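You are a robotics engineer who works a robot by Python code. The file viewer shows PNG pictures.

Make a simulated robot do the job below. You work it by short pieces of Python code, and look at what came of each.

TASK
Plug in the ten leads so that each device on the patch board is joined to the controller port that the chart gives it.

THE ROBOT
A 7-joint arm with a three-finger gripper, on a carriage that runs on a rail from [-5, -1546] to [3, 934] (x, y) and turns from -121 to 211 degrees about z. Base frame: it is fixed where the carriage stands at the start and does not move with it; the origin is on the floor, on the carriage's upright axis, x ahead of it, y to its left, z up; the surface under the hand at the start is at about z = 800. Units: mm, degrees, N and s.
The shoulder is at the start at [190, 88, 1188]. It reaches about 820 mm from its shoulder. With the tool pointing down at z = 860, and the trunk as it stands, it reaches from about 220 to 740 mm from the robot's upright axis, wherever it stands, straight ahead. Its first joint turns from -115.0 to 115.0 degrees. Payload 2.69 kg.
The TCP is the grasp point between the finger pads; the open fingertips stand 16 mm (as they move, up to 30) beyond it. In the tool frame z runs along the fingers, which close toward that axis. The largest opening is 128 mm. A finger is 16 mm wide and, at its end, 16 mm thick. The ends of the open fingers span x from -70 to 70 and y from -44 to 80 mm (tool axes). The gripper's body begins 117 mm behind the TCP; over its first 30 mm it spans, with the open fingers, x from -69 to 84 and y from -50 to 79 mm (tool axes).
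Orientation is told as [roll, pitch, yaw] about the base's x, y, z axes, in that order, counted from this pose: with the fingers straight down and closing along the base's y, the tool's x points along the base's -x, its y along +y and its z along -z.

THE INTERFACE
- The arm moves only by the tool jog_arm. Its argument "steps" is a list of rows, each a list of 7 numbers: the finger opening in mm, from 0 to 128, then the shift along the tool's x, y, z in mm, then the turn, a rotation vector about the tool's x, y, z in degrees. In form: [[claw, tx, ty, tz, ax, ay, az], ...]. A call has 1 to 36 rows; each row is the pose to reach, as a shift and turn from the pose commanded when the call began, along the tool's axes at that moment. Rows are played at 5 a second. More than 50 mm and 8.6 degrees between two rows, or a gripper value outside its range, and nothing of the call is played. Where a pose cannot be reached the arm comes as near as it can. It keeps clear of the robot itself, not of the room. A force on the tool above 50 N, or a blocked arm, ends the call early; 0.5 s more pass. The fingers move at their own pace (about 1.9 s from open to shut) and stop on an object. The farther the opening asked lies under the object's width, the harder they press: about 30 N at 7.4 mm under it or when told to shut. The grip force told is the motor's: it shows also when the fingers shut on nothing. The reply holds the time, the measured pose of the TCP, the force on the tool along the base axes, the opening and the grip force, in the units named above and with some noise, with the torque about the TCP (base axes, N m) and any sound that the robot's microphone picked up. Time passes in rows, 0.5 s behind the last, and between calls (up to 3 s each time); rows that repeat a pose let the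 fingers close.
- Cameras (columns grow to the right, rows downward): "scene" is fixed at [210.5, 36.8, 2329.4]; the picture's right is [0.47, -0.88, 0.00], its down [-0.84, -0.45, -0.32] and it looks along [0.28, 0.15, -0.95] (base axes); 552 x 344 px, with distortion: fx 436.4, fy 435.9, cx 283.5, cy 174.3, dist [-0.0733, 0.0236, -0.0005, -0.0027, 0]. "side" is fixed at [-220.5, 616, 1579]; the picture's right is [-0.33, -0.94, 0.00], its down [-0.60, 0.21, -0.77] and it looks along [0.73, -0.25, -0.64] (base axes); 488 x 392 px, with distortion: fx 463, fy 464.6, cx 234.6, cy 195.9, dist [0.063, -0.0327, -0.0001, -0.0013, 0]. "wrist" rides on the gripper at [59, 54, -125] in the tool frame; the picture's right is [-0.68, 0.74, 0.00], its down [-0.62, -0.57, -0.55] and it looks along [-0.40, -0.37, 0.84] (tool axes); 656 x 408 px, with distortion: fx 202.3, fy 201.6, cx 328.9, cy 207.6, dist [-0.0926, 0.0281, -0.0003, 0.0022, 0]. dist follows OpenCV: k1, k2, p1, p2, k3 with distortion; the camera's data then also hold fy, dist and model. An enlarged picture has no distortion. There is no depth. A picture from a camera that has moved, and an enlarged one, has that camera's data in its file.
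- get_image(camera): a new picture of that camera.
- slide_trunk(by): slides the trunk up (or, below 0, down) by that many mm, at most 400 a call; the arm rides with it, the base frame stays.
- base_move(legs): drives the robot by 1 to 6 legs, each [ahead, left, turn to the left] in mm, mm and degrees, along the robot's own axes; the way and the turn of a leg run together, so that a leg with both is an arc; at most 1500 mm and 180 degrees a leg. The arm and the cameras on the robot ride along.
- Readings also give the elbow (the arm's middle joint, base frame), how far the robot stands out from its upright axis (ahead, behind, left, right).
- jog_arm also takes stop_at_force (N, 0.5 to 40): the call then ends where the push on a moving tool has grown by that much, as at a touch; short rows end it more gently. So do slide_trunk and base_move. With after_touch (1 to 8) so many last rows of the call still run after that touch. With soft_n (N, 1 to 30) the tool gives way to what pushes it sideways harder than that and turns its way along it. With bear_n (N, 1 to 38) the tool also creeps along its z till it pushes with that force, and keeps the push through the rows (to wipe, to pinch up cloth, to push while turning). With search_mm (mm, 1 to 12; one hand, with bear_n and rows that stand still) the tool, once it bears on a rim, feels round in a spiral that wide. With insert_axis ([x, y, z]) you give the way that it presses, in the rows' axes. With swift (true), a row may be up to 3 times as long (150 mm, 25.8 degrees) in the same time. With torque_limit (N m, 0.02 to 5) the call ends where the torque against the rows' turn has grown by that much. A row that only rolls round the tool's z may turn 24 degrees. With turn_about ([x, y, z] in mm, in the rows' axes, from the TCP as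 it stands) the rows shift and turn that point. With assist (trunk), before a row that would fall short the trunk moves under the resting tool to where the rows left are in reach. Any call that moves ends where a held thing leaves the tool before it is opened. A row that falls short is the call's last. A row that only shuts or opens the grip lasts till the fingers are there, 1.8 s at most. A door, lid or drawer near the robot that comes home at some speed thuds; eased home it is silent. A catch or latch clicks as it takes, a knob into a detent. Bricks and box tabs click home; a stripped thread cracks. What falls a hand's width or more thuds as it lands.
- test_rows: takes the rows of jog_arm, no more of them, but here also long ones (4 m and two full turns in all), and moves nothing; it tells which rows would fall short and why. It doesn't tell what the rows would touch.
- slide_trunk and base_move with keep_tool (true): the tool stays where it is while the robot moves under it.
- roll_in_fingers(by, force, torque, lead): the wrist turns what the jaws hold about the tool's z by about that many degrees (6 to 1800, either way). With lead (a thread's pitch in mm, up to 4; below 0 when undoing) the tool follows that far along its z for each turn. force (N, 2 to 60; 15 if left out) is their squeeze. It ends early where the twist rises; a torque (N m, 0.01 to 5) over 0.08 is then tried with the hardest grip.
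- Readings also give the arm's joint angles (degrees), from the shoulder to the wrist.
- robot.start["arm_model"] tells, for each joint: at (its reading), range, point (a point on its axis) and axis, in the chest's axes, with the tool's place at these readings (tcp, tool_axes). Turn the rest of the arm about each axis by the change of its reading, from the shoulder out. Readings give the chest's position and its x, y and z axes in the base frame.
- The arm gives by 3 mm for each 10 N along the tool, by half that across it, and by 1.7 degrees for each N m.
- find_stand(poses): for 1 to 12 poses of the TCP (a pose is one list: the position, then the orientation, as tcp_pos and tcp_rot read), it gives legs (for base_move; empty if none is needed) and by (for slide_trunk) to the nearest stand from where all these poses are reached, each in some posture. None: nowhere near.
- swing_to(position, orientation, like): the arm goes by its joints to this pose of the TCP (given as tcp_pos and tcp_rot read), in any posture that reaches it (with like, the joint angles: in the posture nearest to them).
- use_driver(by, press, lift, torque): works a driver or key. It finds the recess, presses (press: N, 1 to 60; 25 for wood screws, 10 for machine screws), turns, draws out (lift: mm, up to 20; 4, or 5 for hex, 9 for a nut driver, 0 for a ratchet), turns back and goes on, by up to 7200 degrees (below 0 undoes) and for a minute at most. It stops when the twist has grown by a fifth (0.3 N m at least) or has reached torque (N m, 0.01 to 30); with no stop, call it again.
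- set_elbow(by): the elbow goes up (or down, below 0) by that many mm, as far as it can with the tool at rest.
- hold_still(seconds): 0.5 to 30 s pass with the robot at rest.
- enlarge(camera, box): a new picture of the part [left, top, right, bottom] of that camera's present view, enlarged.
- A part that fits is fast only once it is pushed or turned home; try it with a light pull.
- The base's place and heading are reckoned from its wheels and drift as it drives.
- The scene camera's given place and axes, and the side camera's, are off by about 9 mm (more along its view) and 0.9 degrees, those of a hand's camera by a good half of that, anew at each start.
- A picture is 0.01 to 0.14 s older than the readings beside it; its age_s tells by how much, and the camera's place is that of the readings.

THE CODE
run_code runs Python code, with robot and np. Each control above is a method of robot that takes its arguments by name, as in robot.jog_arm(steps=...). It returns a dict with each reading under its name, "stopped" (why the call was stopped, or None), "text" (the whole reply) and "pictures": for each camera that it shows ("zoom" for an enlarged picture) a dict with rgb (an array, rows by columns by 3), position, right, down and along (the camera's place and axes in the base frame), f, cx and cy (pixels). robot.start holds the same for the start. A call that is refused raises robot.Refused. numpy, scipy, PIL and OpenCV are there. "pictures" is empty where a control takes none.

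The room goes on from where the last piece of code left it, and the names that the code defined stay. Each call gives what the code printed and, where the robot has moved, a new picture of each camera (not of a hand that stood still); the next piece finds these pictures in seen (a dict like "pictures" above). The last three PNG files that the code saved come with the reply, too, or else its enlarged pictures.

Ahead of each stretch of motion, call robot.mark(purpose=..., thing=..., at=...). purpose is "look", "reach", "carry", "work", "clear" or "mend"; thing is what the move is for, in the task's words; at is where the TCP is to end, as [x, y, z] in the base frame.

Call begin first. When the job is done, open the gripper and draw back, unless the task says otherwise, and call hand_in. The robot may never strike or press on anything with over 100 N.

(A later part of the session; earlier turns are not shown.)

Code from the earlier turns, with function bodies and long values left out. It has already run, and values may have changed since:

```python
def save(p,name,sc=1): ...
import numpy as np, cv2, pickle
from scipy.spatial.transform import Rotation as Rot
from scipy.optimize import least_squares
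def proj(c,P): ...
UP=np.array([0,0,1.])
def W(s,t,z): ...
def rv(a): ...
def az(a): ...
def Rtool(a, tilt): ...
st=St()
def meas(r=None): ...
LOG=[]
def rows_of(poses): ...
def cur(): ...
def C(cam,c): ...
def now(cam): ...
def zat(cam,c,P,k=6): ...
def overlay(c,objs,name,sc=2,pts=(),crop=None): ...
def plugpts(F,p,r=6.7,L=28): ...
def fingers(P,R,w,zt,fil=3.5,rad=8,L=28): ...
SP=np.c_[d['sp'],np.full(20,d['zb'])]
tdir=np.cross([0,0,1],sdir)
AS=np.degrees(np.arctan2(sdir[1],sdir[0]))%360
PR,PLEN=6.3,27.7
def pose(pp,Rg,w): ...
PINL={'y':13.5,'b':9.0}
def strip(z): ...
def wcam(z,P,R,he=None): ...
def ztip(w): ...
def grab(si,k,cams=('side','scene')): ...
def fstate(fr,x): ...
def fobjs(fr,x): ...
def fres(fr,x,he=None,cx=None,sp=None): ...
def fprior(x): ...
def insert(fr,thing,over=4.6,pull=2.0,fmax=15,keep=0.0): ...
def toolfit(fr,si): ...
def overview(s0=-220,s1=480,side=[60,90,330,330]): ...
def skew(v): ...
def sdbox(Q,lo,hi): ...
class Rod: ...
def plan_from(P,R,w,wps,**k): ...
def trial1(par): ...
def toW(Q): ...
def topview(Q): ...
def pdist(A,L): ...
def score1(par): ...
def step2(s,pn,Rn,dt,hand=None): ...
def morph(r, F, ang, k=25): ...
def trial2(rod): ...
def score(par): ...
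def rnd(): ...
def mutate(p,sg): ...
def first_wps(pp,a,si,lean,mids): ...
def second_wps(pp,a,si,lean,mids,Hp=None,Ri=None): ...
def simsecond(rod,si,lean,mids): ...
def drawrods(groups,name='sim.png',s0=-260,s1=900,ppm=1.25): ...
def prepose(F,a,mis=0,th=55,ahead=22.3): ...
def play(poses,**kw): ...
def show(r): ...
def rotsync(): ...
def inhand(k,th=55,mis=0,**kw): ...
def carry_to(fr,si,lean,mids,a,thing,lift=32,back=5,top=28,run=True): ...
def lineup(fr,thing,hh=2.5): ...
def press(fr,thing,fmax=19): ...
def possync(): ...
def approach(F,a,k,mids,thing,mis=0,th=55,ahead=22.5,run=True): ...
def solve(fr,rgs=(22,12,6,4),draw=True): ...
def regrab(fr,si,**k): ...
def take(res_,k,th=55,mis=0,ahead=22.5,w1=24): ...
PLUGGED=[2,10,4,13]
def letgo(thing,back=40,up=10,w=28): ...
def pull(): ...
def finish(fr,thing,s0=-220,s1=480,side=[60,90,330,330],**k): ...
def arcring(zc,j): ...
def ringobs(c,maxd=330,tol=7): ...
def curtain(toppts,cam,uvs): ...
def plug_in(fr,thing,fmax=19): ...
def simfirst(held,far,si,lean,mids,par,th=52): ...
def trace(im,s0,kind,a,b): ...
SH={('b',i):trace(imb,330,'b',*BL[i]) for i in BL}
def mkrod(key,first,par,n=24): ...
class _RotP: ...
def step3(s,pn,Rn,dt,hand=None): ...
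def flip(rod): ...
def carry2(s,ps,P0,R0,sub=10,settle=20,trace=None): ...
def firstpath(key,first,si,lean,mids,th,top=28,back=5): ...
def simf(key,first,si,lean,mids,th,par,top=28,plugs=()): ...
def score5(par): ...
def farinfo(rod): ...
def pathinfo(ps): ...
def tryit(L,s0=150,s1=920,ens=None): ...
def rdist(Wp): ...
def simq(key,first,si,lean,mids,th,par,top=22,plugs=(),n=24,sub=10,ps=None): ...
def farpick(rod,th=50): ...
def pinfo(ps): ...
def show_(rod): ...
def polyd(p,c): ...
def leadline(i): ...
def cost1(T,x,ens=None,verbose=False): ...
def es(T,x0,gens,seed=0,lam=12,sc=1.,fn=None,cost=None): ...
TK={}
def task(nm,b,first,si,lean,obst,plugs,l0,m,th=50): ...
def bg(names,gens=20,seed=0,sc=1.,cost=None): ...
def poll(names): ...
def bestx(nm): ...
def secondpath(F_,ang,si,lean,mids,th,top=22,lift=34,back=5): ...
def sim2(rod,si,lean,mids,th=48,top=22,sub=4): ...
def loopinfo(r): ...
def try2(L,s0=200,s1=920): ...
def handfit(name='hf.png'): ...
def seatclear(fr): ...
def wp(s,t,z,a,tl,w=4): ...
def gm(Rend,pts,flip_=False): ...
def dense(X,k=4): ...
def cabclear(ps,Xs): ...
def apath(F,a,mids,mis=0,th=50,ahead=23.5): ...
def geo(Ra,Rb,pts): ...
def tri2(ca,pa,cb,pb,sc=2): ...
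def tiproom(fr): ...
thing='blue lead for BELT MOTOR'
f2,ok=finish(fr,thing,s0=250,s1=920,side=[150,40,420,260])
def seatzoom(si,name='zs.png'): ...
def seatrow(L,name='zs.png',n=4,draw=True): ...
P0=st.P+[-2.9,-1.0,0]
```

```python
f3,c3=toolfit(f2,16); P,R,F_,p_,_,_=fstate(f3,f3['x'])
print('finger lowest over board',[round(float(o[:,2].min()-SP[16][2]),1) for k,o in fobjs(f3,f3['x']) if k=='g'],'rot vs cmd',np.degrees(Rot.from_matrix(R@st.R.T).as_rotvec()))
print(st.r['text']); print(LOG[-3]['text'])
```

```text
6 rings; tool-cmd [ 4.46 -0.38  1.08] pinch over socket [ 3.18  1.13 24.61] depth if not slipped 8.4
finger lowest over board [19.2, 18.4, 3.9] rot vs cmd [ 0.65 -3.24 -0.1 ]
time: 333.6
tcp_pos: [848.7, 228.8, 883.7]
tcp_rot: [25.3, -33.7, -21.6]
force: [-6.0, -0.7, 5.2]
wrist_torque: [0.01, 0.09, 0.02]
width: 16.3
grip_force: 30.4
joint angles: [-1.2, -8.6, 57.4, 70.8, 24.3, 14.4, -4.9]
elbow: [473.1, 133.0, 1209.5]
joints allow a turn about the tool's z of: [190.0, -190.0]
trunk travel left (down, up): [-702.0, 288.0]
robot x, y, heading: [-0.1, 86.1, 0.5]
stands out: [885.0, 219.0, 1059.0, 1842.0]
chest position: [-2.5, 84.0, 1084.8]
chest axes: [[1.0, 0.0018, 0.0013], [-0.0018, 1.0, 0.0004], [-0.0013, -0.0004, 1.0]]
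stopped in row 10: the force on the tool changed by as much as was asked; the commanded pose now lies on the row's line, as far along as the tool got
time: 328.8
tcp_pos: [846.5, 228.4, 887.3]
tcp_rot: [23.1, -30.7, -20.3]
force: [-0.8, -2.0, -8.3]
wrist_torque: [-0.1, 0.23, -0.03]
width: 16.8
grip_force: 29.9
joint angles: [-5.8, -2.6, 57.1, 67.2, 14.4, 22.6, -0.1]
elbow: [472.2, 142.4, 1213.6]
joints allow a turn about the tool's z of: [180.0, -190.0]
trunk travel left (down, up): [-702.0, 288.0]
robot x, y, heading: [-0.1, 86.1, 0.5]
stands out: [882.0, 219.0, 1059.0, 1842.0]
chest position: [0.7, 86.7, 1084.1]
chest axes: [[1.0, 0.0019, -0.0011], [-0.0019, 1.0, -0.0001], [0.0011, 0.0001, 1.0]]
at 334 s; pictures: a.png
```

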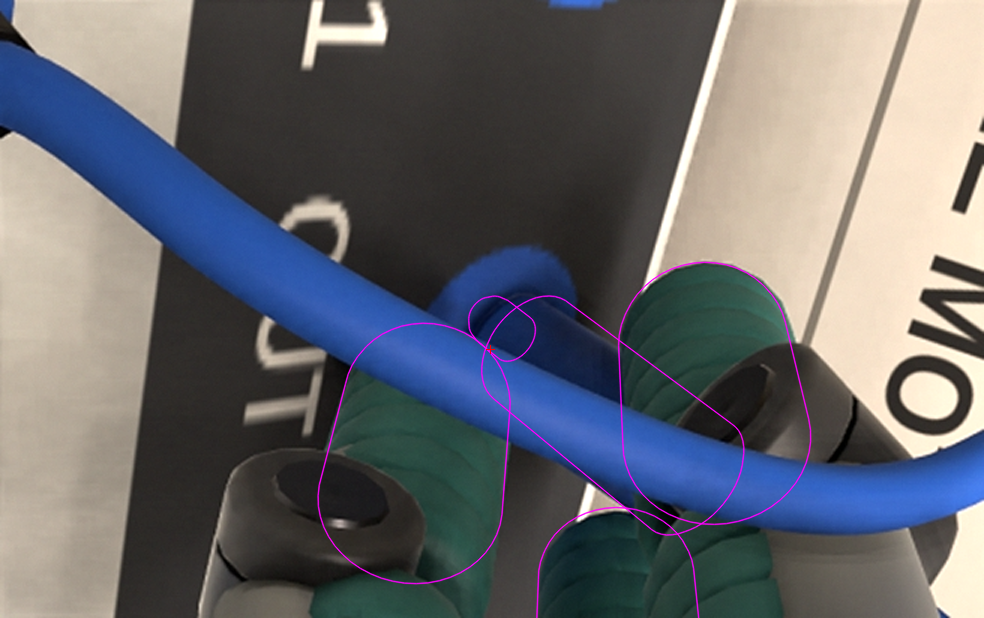

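```python
st.P,st.R=P.copy(),R.copy(); pp,Rg=cur()
robot.mark(purpose='mend',thing=thing,at=[round(float(v),1) for v in P+[-3,-1,0]])
d=np.array([-3.0,-1.0,0.2]); r=play([pose(pp+a*d,rv(a*np.array([-.3,1.5,0]))@Rg,4) for a in(.4,.8,1)])
f3,c3=toolfit(f2,16); seatrow([16,5,6,8],'zs.png')
```

```text
t 334.5 stop - P [848.5, 228.9, 884.2] F [0.2, -0.1, 3.7] w 16.3 g 29.9 q [-3.3, -6.0, 57.3, 69.9, 21.0, 16.6, -3.1] chest [-1.4, 85.0, 1085.8] []
    err [ 3.48 -1.87 -1.26] [-0.15 -0.73 -0.17]
5 rings; tool-cmd [ 2.49  0.77 -0.4 ] pinch over socket [ 2.84  0.83 24.6 ] depth if not slipped 8.5
at 334 s; pictures: scene, wrist, side, a.png, zs.png
```

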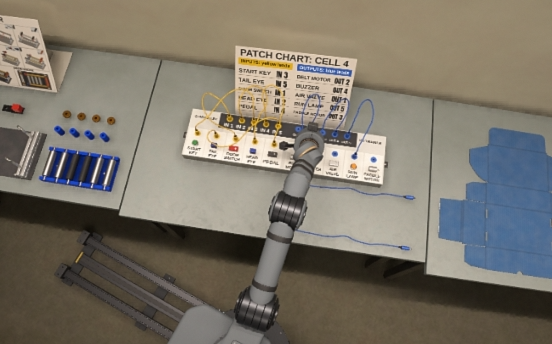

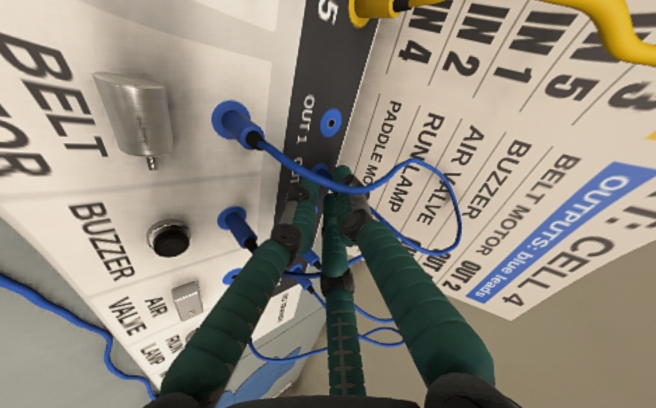

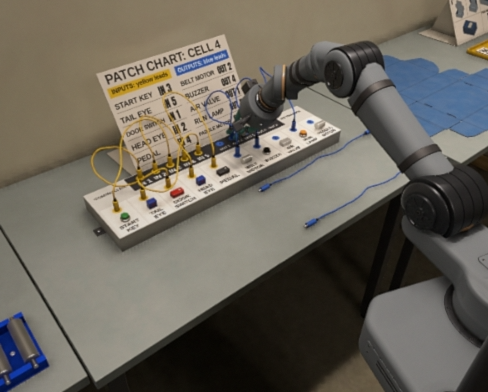

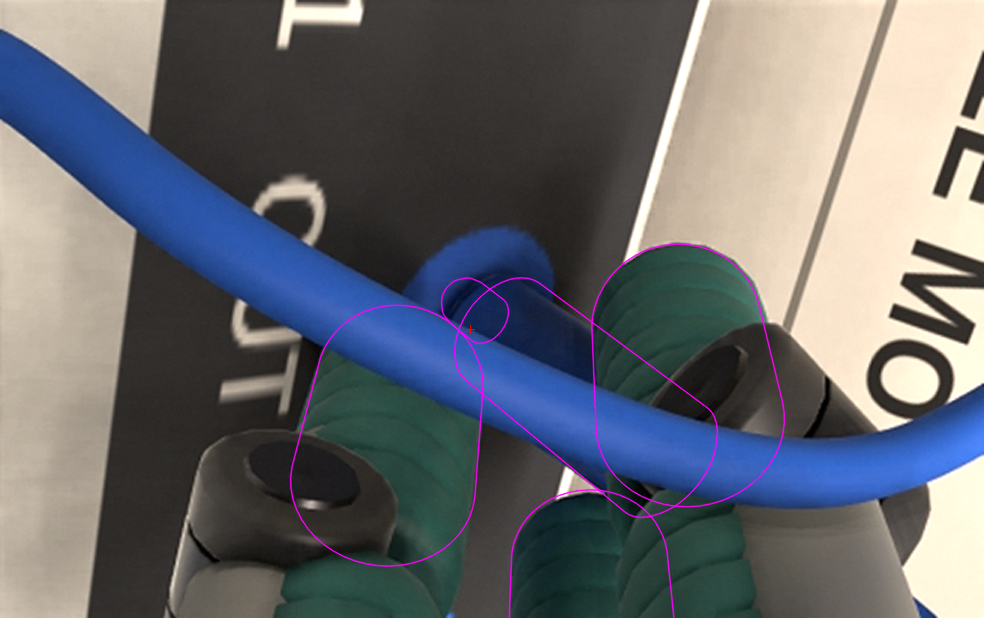

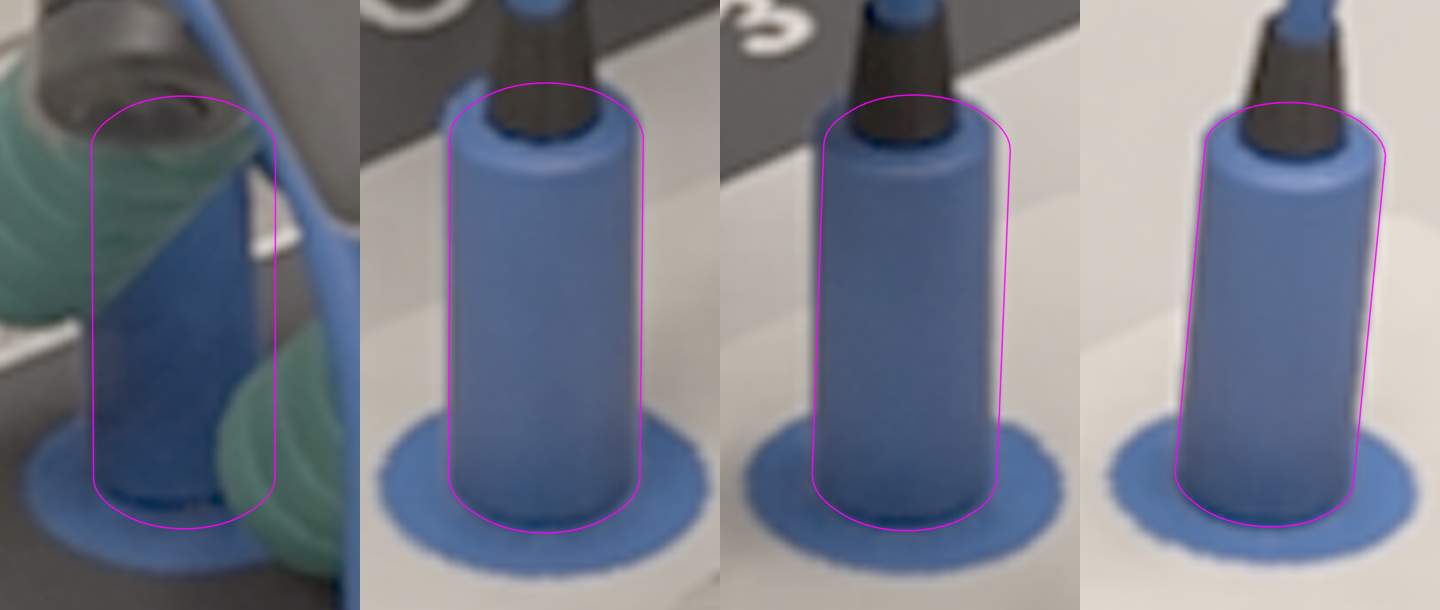

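```python
pp,Rg=cur(); d=np.array([-3.6,-1.0,0.2]); r=play([pose(pp+a*d,Rg,4) for a in(.4,.8,1)])
f3,c3=toolfit(f2,16); seatrow([16,5,6,8],'zs.png')
```

```text
t 335.2 stop - P [845.4, 227.5, 883.7] F [3.0, -0.2, 3.0] w 16.3 g 29.7 q [-2.1, -7.5, 56.6, 71.6, 23.0, 15.2, -4.3] chest [-1.2, 85.0, 1085.7] []
    err [ 3.98 -2.27 -1.96] [ 0.01 -0.79 -0.16]
5 rings; tool-cmd [ 3.03  0.93 -0.71] pinch over socket [-0.18  0.02 24.57] depth if not slipped 8.5
at 335 s; pictures: scene, wrist, side, a.png, zs.png
```

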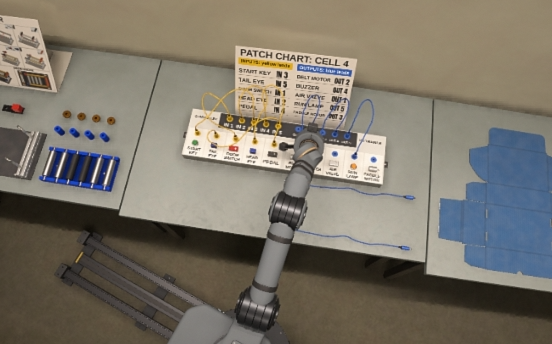

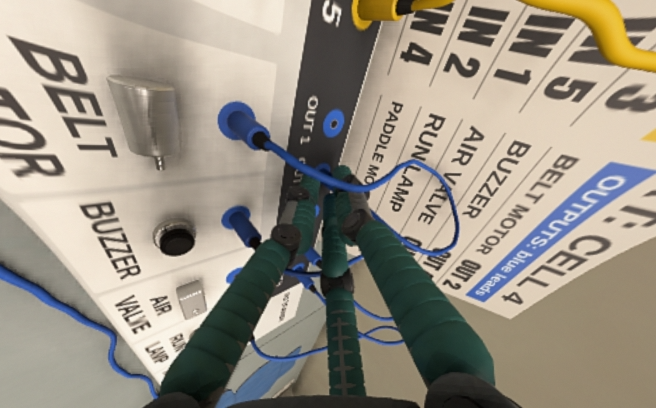

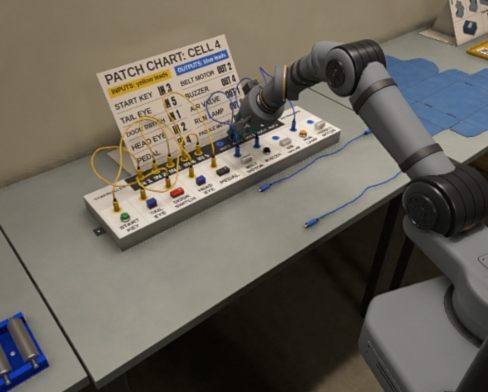

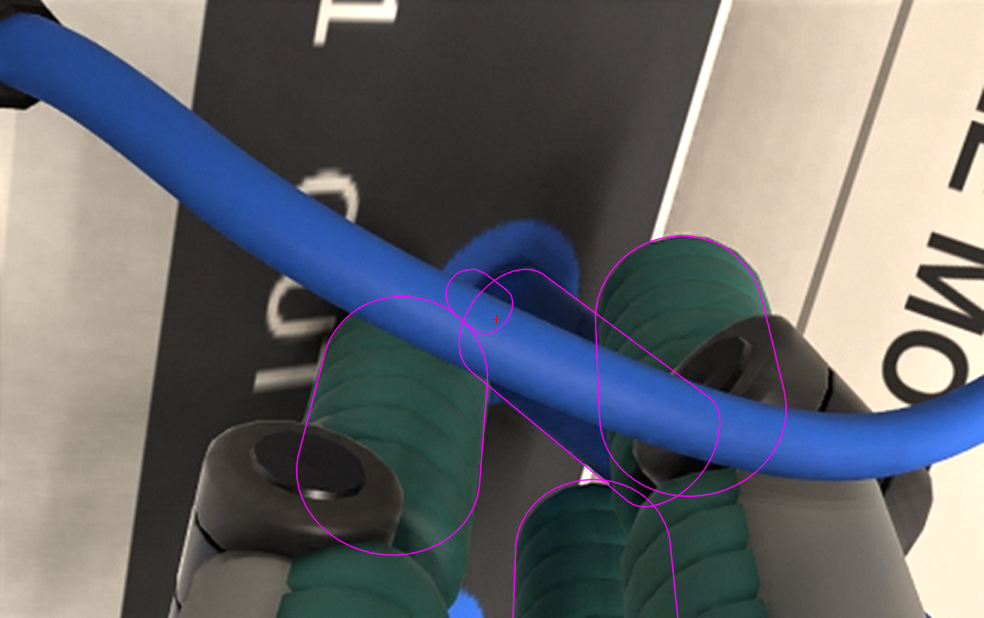

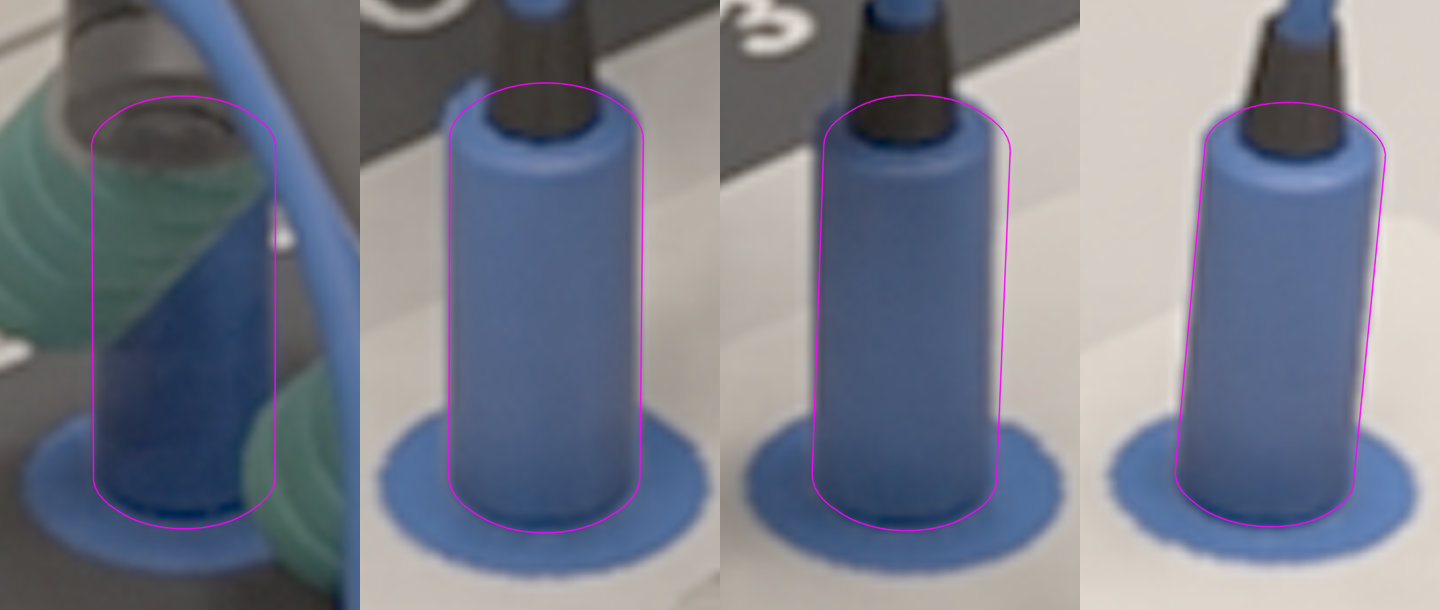

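```python
P0=st.P.copy(); dd=np.array([-.3,-.09,-1]); robot.mark(purpose='mend',thing=thing,at=[round(float(v),1) for v in meas()[0]-[0,0,.7]])
r=robot.jog_arm(steps=rows_of([(P0+dd*z,st.R,4) for z in np.arange(2.5,26,2.5)]),stop_at_force=18); st.r=r; LOG.append(r); show(r)
f3,c3=toolfit(f2,16); P,R,_,_,_,_=fstate(f3,f3['x']); print(np.degrees(Rot.from_matrix(R@st.R.T).as_rotvec())); seatrow([16,5,6,8],'zs.png')
```

```text
t 337.5 stop stopped in row 8: the force on the tool changed by as much as was aske P [844.8, 228.8, 882.2] F [-2.1, -0.5, 1.8] w 16.0 g 30.1 q [2.8, -14.0, 56.7, 73.8, 29.6, 10.4, -7.7] chest [-1.8, 85.1, 1085.5] []
4 rings; tool-cmd [ 1.97  0.8  -3.42] pinch over socket [-0.77 -0.01 22.67] depth if not slipped 10.3
[ 0.3  -2.58 -0.04]
at 338 s; pictures: scene, wrist, side, a.png, zs.png
```

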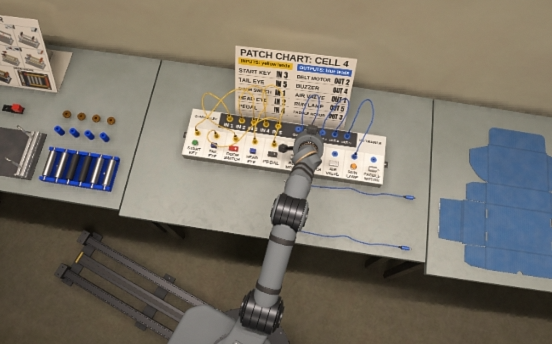

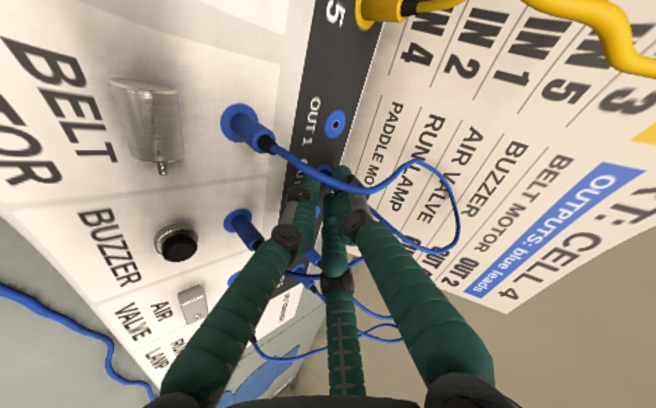

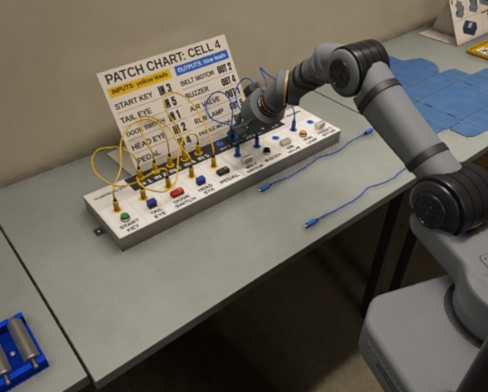

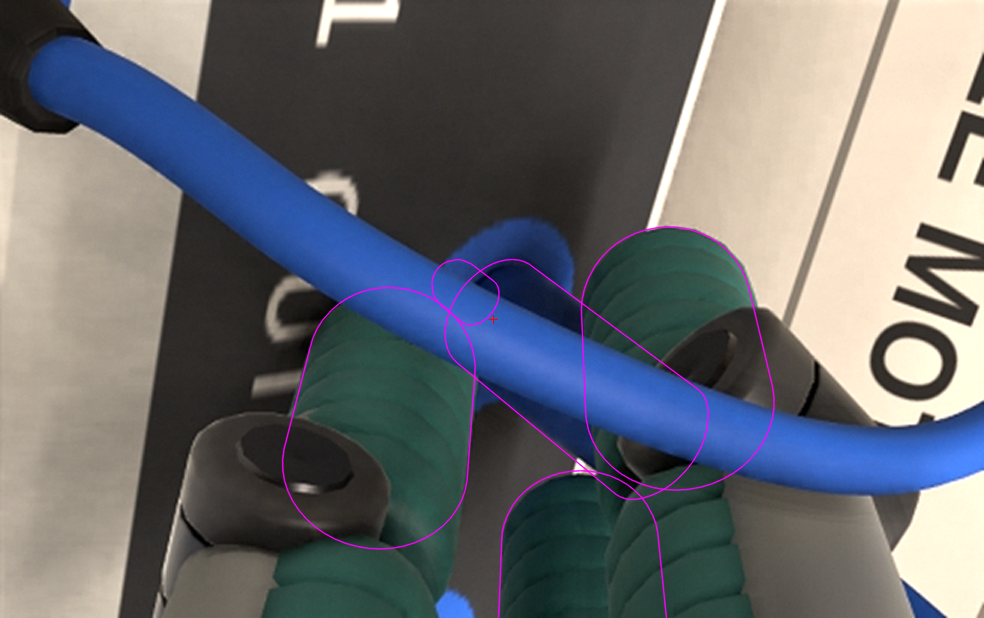

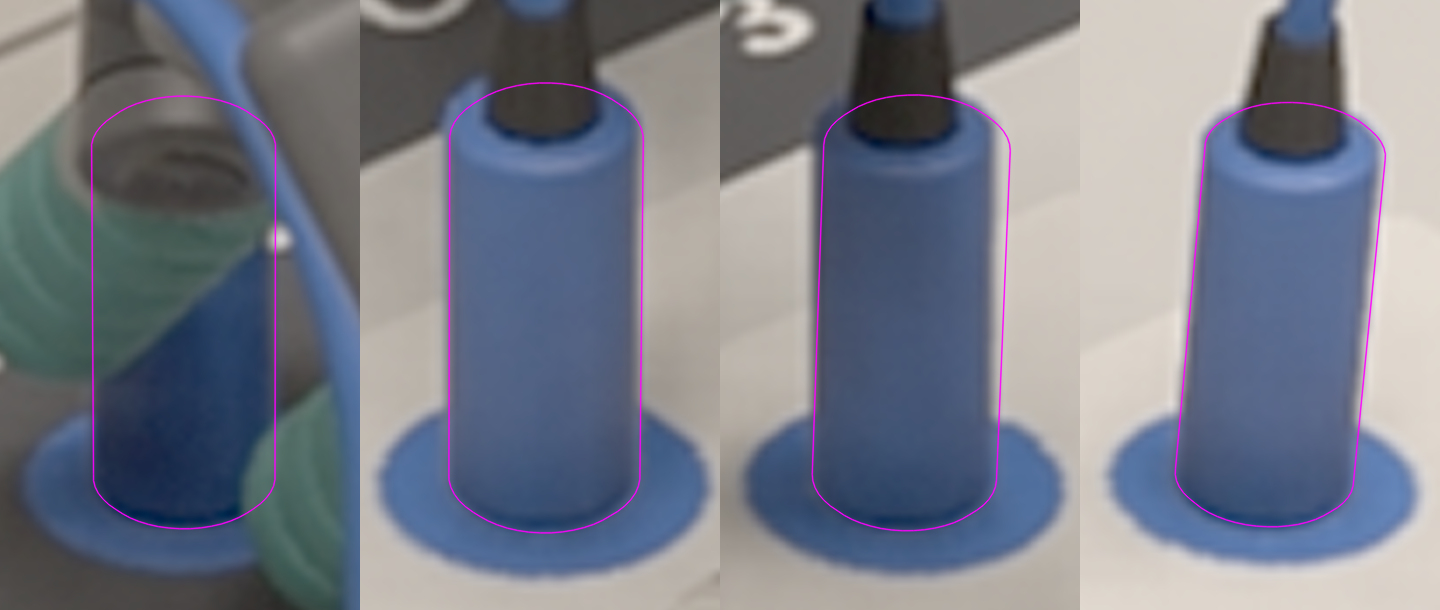

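```python
st.P,st.R=P.copy(),R.copy(); P0=st.P.copy(); robot.mark(purpose='work',thing=thing,at=[round(float(v),1) for v in P0])
r=robot.jog_arm(steps=rows_of([(P0+np.array([.2,.06,1])*z,st.R,4) for z in(1.2,2.2,3.1,3.9,3.9,3.9)]),stop_at_force=4.8); st.r=r; LOG.append(r); show(r)
f3,c3=toolfit(f2,16); P,R,_,_,_,_=fstate(f3,f3['x']); seatrow([16,5,6,8],'zs.png')
```

```text
t 338.9 stop - P [845.3, 229.0, 882.6] F [-2.7, -0.7, -1.8] w 16.0 g 30.3 q [0.8, -11.4, 56.5, 73.3, 27.4, 11.9, -6.6] chest [-1.1, 85.0, 1085.7] ['mean force: [-2.71, -1.49, -2.14]']
4 rings; tool-cmd [0.52 0.13 0.42] pinch over socket [-0.41  0.12 22.83] depth if not slipped 10.2
at 339 s; pictures: scene, wrist, side, a.png, zs.png
```

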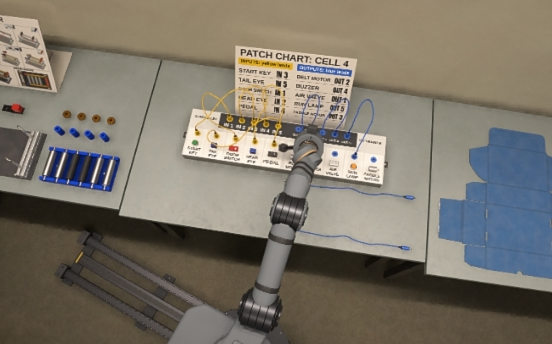

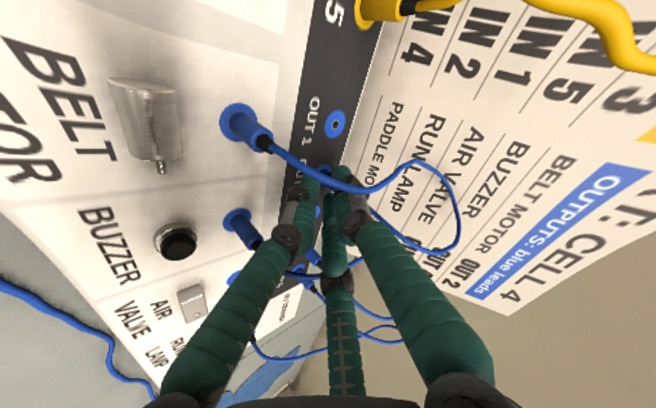

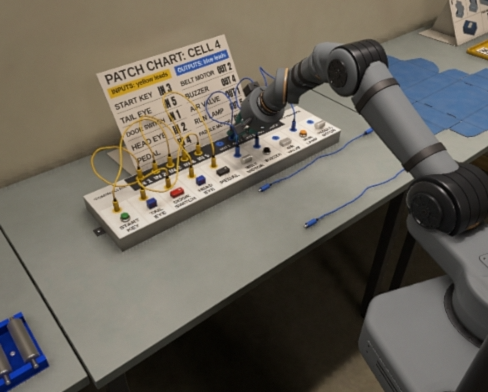

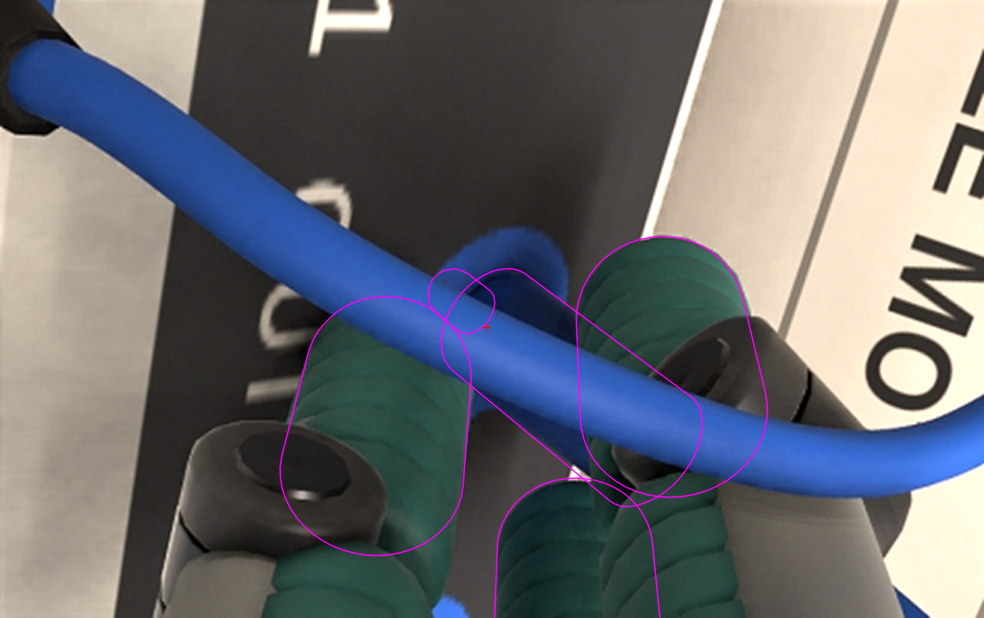

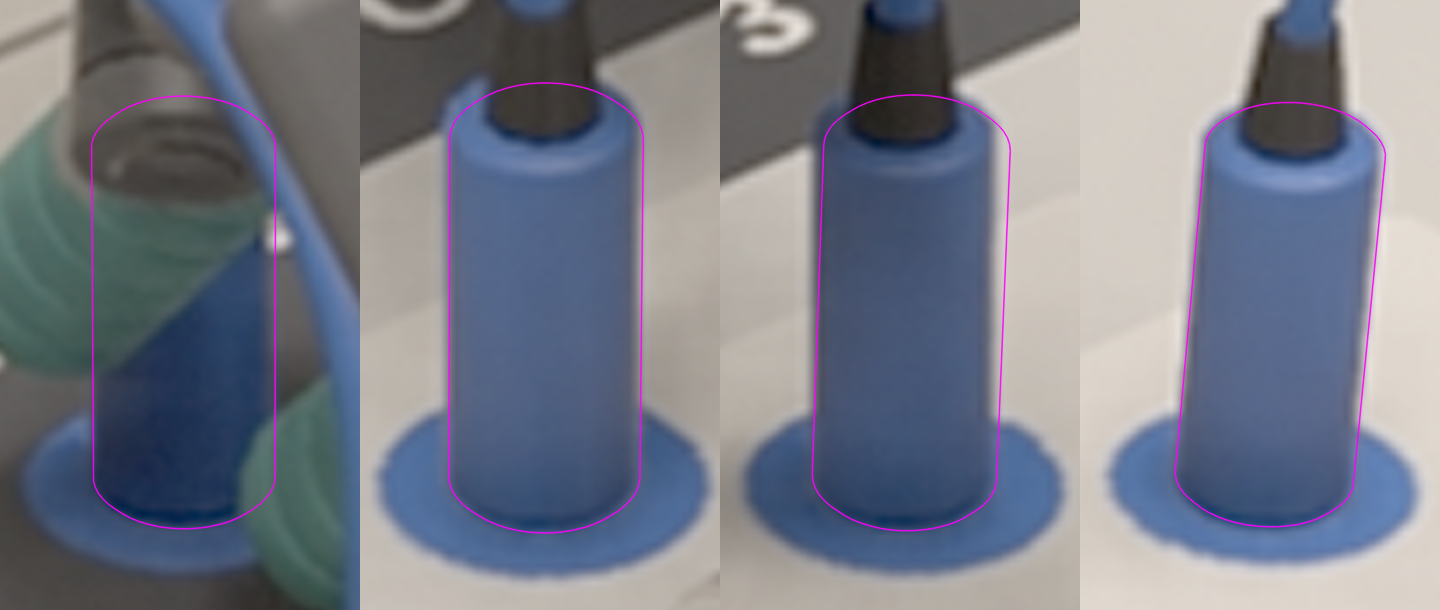

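```python
st.P,st.R=P+[1.2,.5,1.5],R.copy(); PLUGGED.append(16); letgo(thing); seatrow([16,18,19,8],'zs2.png'); overview(250,920,[150,40,420,260])
```

```text
t 340.4 stop - P [820.8, 217.9, 923.8] F [-0.1, 0.2, 1.1] w 28.0 g 0.0 q [4.0, -15.0, 47.0, 83.1, 29.0, 11.1, -7.4] chest [-1.0, 85.1, 1085.7] []
    err [ 0.8  -4.66 -0.28] [ 0.03 -0.44 -0.2 ]
at 340 s; pictures: scene, wrist, side, zs2.png, top.png, side.png
```

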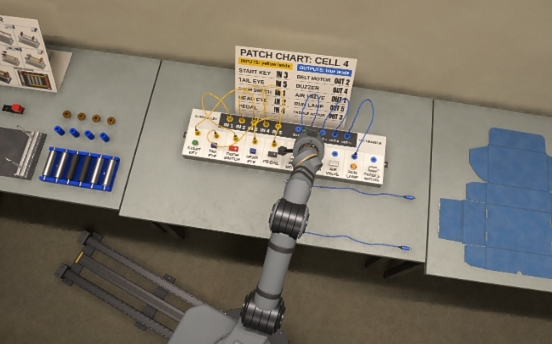

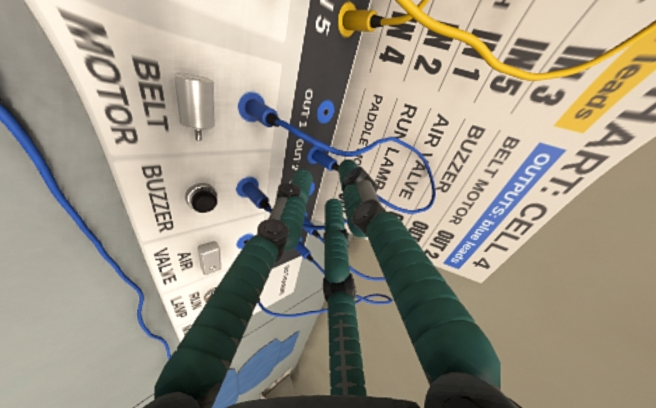

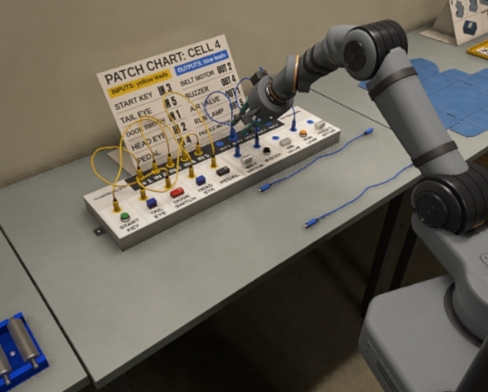

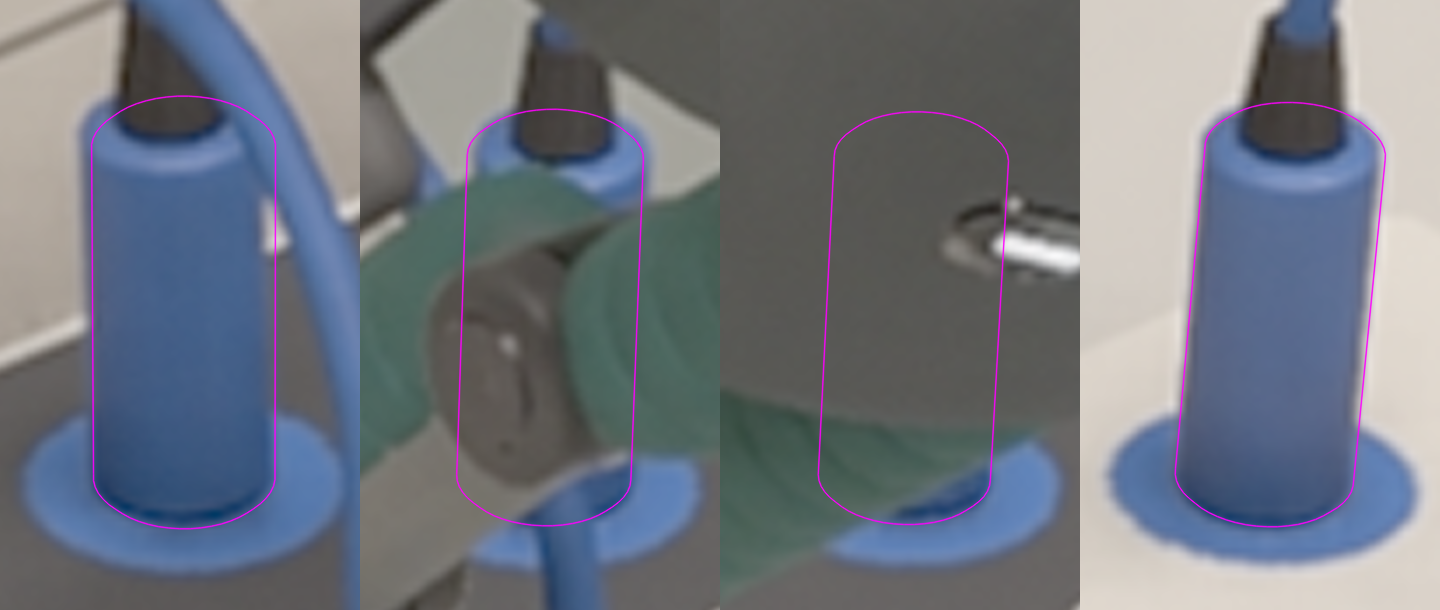

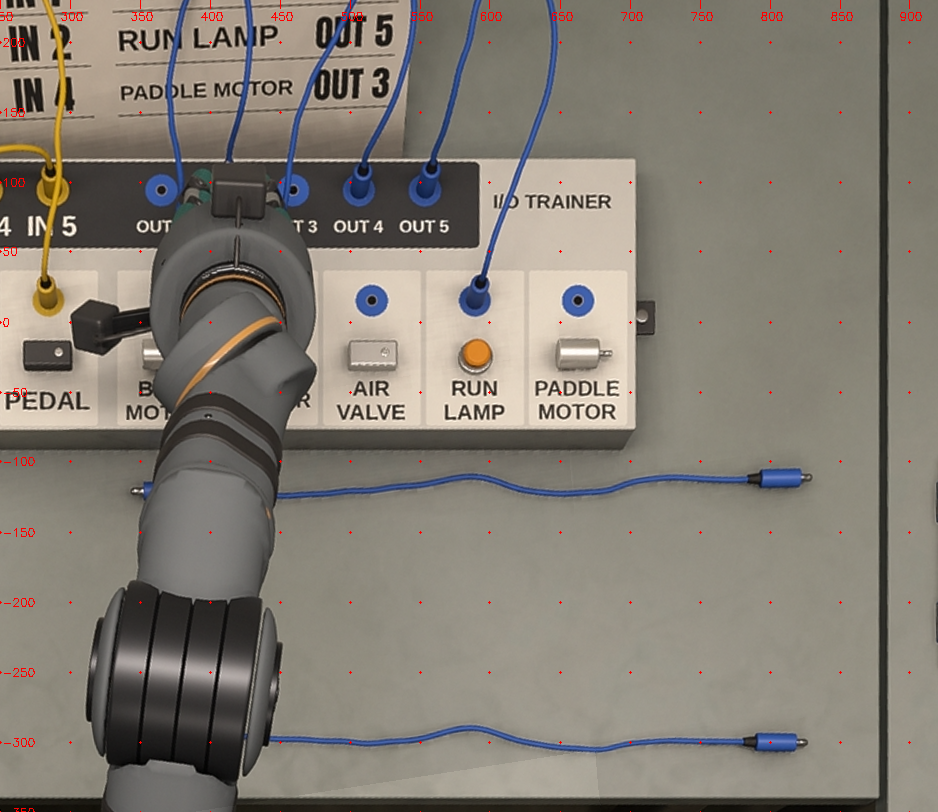

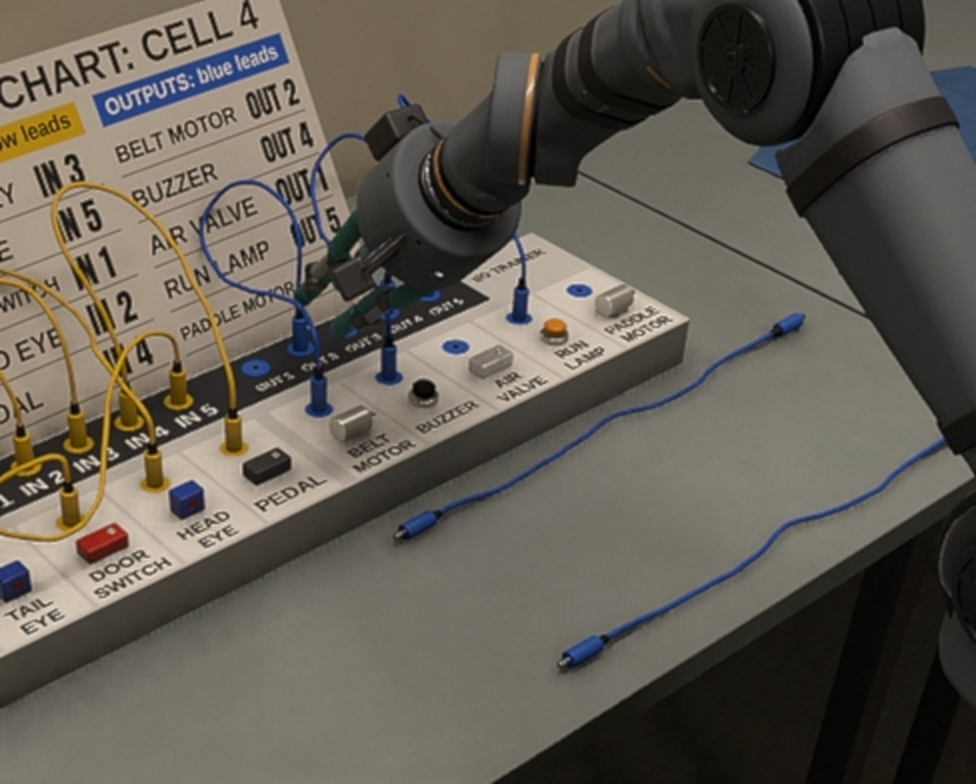

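```python
def firstpath(key,first,si,lean,mids,th,top=28,back=5):
    c=SH[key][0] if first=='left' else SH[key][-1]; a=(AS-180 if first=='left' else AS); pp=W(*c,807.9)+13*az(a); mis=MIS.get((key[1],first),0) if key[0]=='b' else 0
    R0g=Rtool(a+mis,th); P0,R0,_=pose(pp,R0g,4); hh=24+8.5+PINL[key[0]]
    pg=R0g.T@az(a); R_=Rtool(lean,th-90); p=R_@pg; ax=np.cross(p,-UP); Ri=Rot.from_rotvec(ax/max(np.linalg.norm(ax),1e-9)*np.arcsin(min(np.linalg.norm(ax),1))).as_matrix()@R_
    ps=plan_from(P0,R0,4,[(pp+[0,0,32]-back*az(a)-(8*tdir if mis else 0),Rtool(a+mis,th-3),4)]+[wp(*m) for m in mids]+[(SP[si]+[0,0,hh+top],Ri,4),(SP[si]+[0,0,hh],Ri,4)])+[pose(SP[si]+[0,0,z],Ri,4) for z in(35,30,24)]
    return P0,R0,ps
MIS={(1,'left'):-12,(1,'right'):9}
TK['padL']=dict(b=1,first='left',si=9,lean=(138,150),obst=[5],plugs=[],th=50,od=45,kl=.004,dmax=475,x0=np.r_[142,np.ravel([(400,-230,860,92,45),(500,-250,885,72,26),(600,-185,905,88,-5),(655,-85,924,132,-33)])].astype(float))
TK['padR']=dict(b=1,first='right',si=9,lean=(138,150),obst=[5],plugs=[],th=50,od=45,kl=.004,dmax=480,x0=np.r_[146,np.ravel([(840,-230,860,280,48),(760,-290,885,240,20),(680,-220,915,190,-15),(660,-90,930,152,-35)])].astype(float))
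for nm in('padL','padR'): cost1(dict(TK[nm],cut=1e9),TK[nm]['x0'],verbose=True)
pr=[bg(['padL'],20,seed=1,sc=.8),bg(['padR'],24,seed=2,sc=1.2)]
zz=C('side',zat('side',now('side'),W(375,-105,820),k=6)); zc=C('scene',zat('scene',now('scene'),W(480,-105,820),k=6))
ims=[]
for c_,s_ in((zz,np.arange(320,440,12)),(zc,np.arange(450,540,12))):
    im=overlay(c_,[],None,sc=2,pts=[W(s,-90,z) for s in s_ for z in(801,845.2)]); ims.append(im[:688,:900])
save(np.hstack(ims),'zs.png')
```

```text
rows 27 d 494 clear 18 ['(841,-77,809) 39° d462 c48', '(851,-65,809) 42° d474 c54', '(834,-74,809) 39° d461 c43', '(844,-102,809) 30° d457 c52'] [0.3 2.6 0.  0.8]
rows 33 d 513 clear 15 ['(423,-129,807) 175° d549 c8', '(429,-124,806) -176° d591 c-7', '(426,-122,806) -177° d586 c-7', '(421,-110,807) 174° d561 c-10'] [45.5 96.9 93.  78. ]
at 340 s; pictures: zs.png
```

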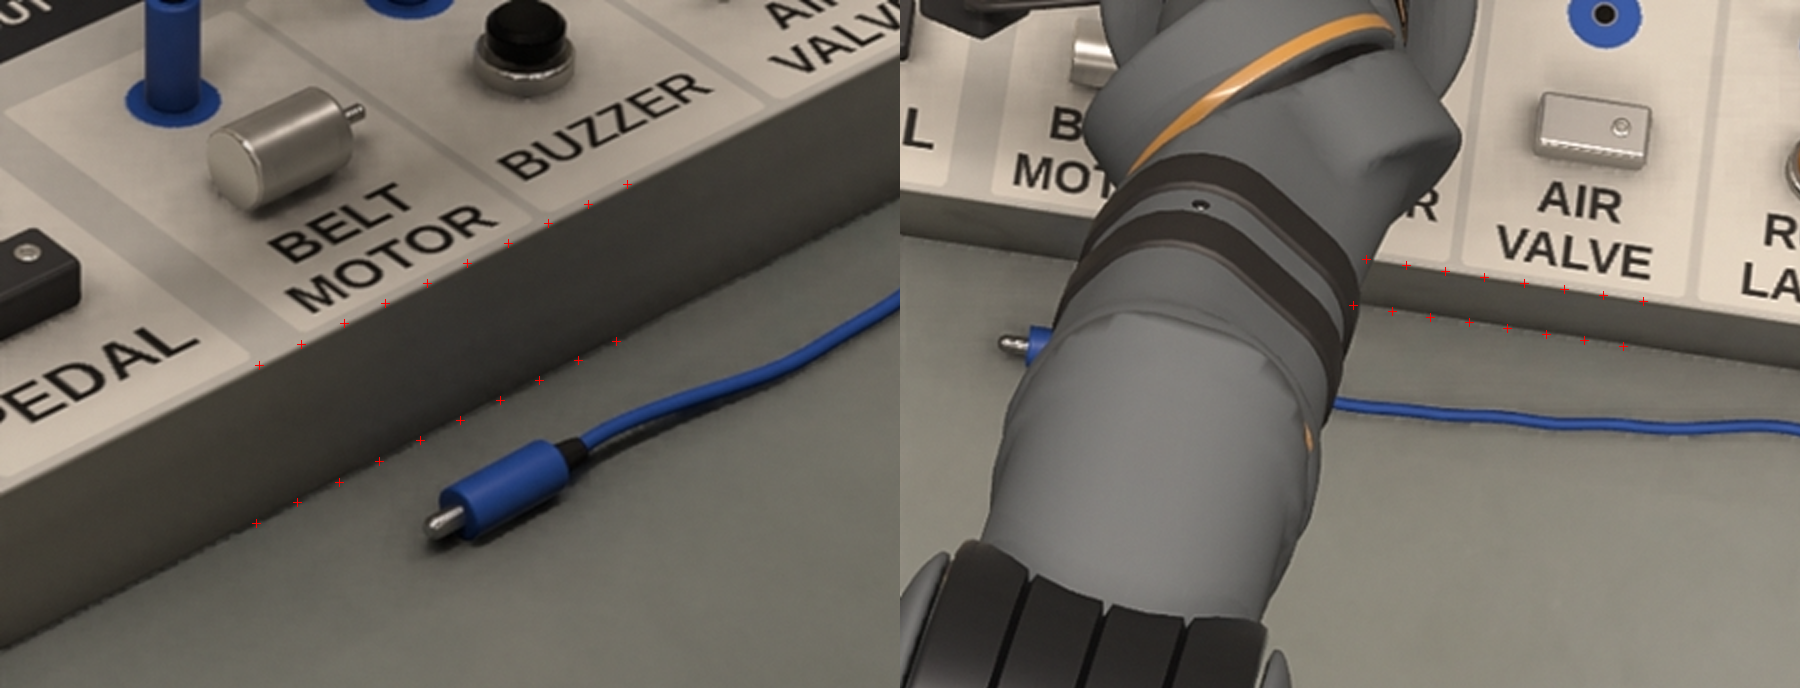

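```python
f3=grab(16,'b',cams=('side',)); f3['rings'].pop(16,None); f3['ED']=[[None]*5 for _ in f3['views']]
x=least_squares(lambda y:np.r_[fres(f3,np.r_[y,f3['x'][6:]]),fprior(np.r_[y,f3['x'][6:]])[:6]],np.zeros(6)).x; f3['x'][:6]=x; f3['x'][11]=-.3
P,R,_,_,_,_=fstate(f3,f3['x']); w=st.r['width']-.3
def knuck(P,R,w,dr=7,z0=-3,rk=8,hl=9):
    out=[]; th=np.linspace(0,2*np.pi,24,endpoint=False)
    for a in np.radians([90,210,330]):
        e=np.array([np.cos(a),np.sin(a),0]); t_=np.array([-np.sin(a),np.cos(a),0]); c=(w/2+8+dr)*e+[0,0,z0]
        out.append(P+np.array([c+rk*(np.cos(u)*e+np.sin(u)*UP)+s_*hl*t_ for s_ in(-1,1) for u in th])@R.T)
    return out
zw=wcam(zat('wrist',now('wrist'),P-5*R[:,2],k=3),P,R); zs_=C('side',zat('side',now('side'),P-5*R[:,2],k=6))
for z in(zw,zs_): z['rgb']=(255*(z['rgb']/255)**.6).astype(np.uint8)
ob=fingers(P,R,w,ztip(w),2.1,7.75,22)+knuck(P,R,w)+knuck(P,R,w,z0=-40)
overlay(zw,ob,'zw.png',sc=2); im=overlay(zs_,ob,None,sc=4); save(im[400:1200,500:1500],'zs.png')
poll(['padL','padR'])
```

```text
padL 1 1.1 5.8 141.0 [[387, -242, 863, 90, 41], [504, -241, 894, 77, 26], [517, -210, 892, 86, -4], [659, -86, 926, 139, -40]]
padR 1 1.1 43.8 145.0 [[835, -229, 858, 280, 50], [684, -292, 880, 243, 20], [686, -217, 914, 233, -11], [662, -123, 929, 186, -37]]
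at 340 s; pictures: zw.png, zs.png
```

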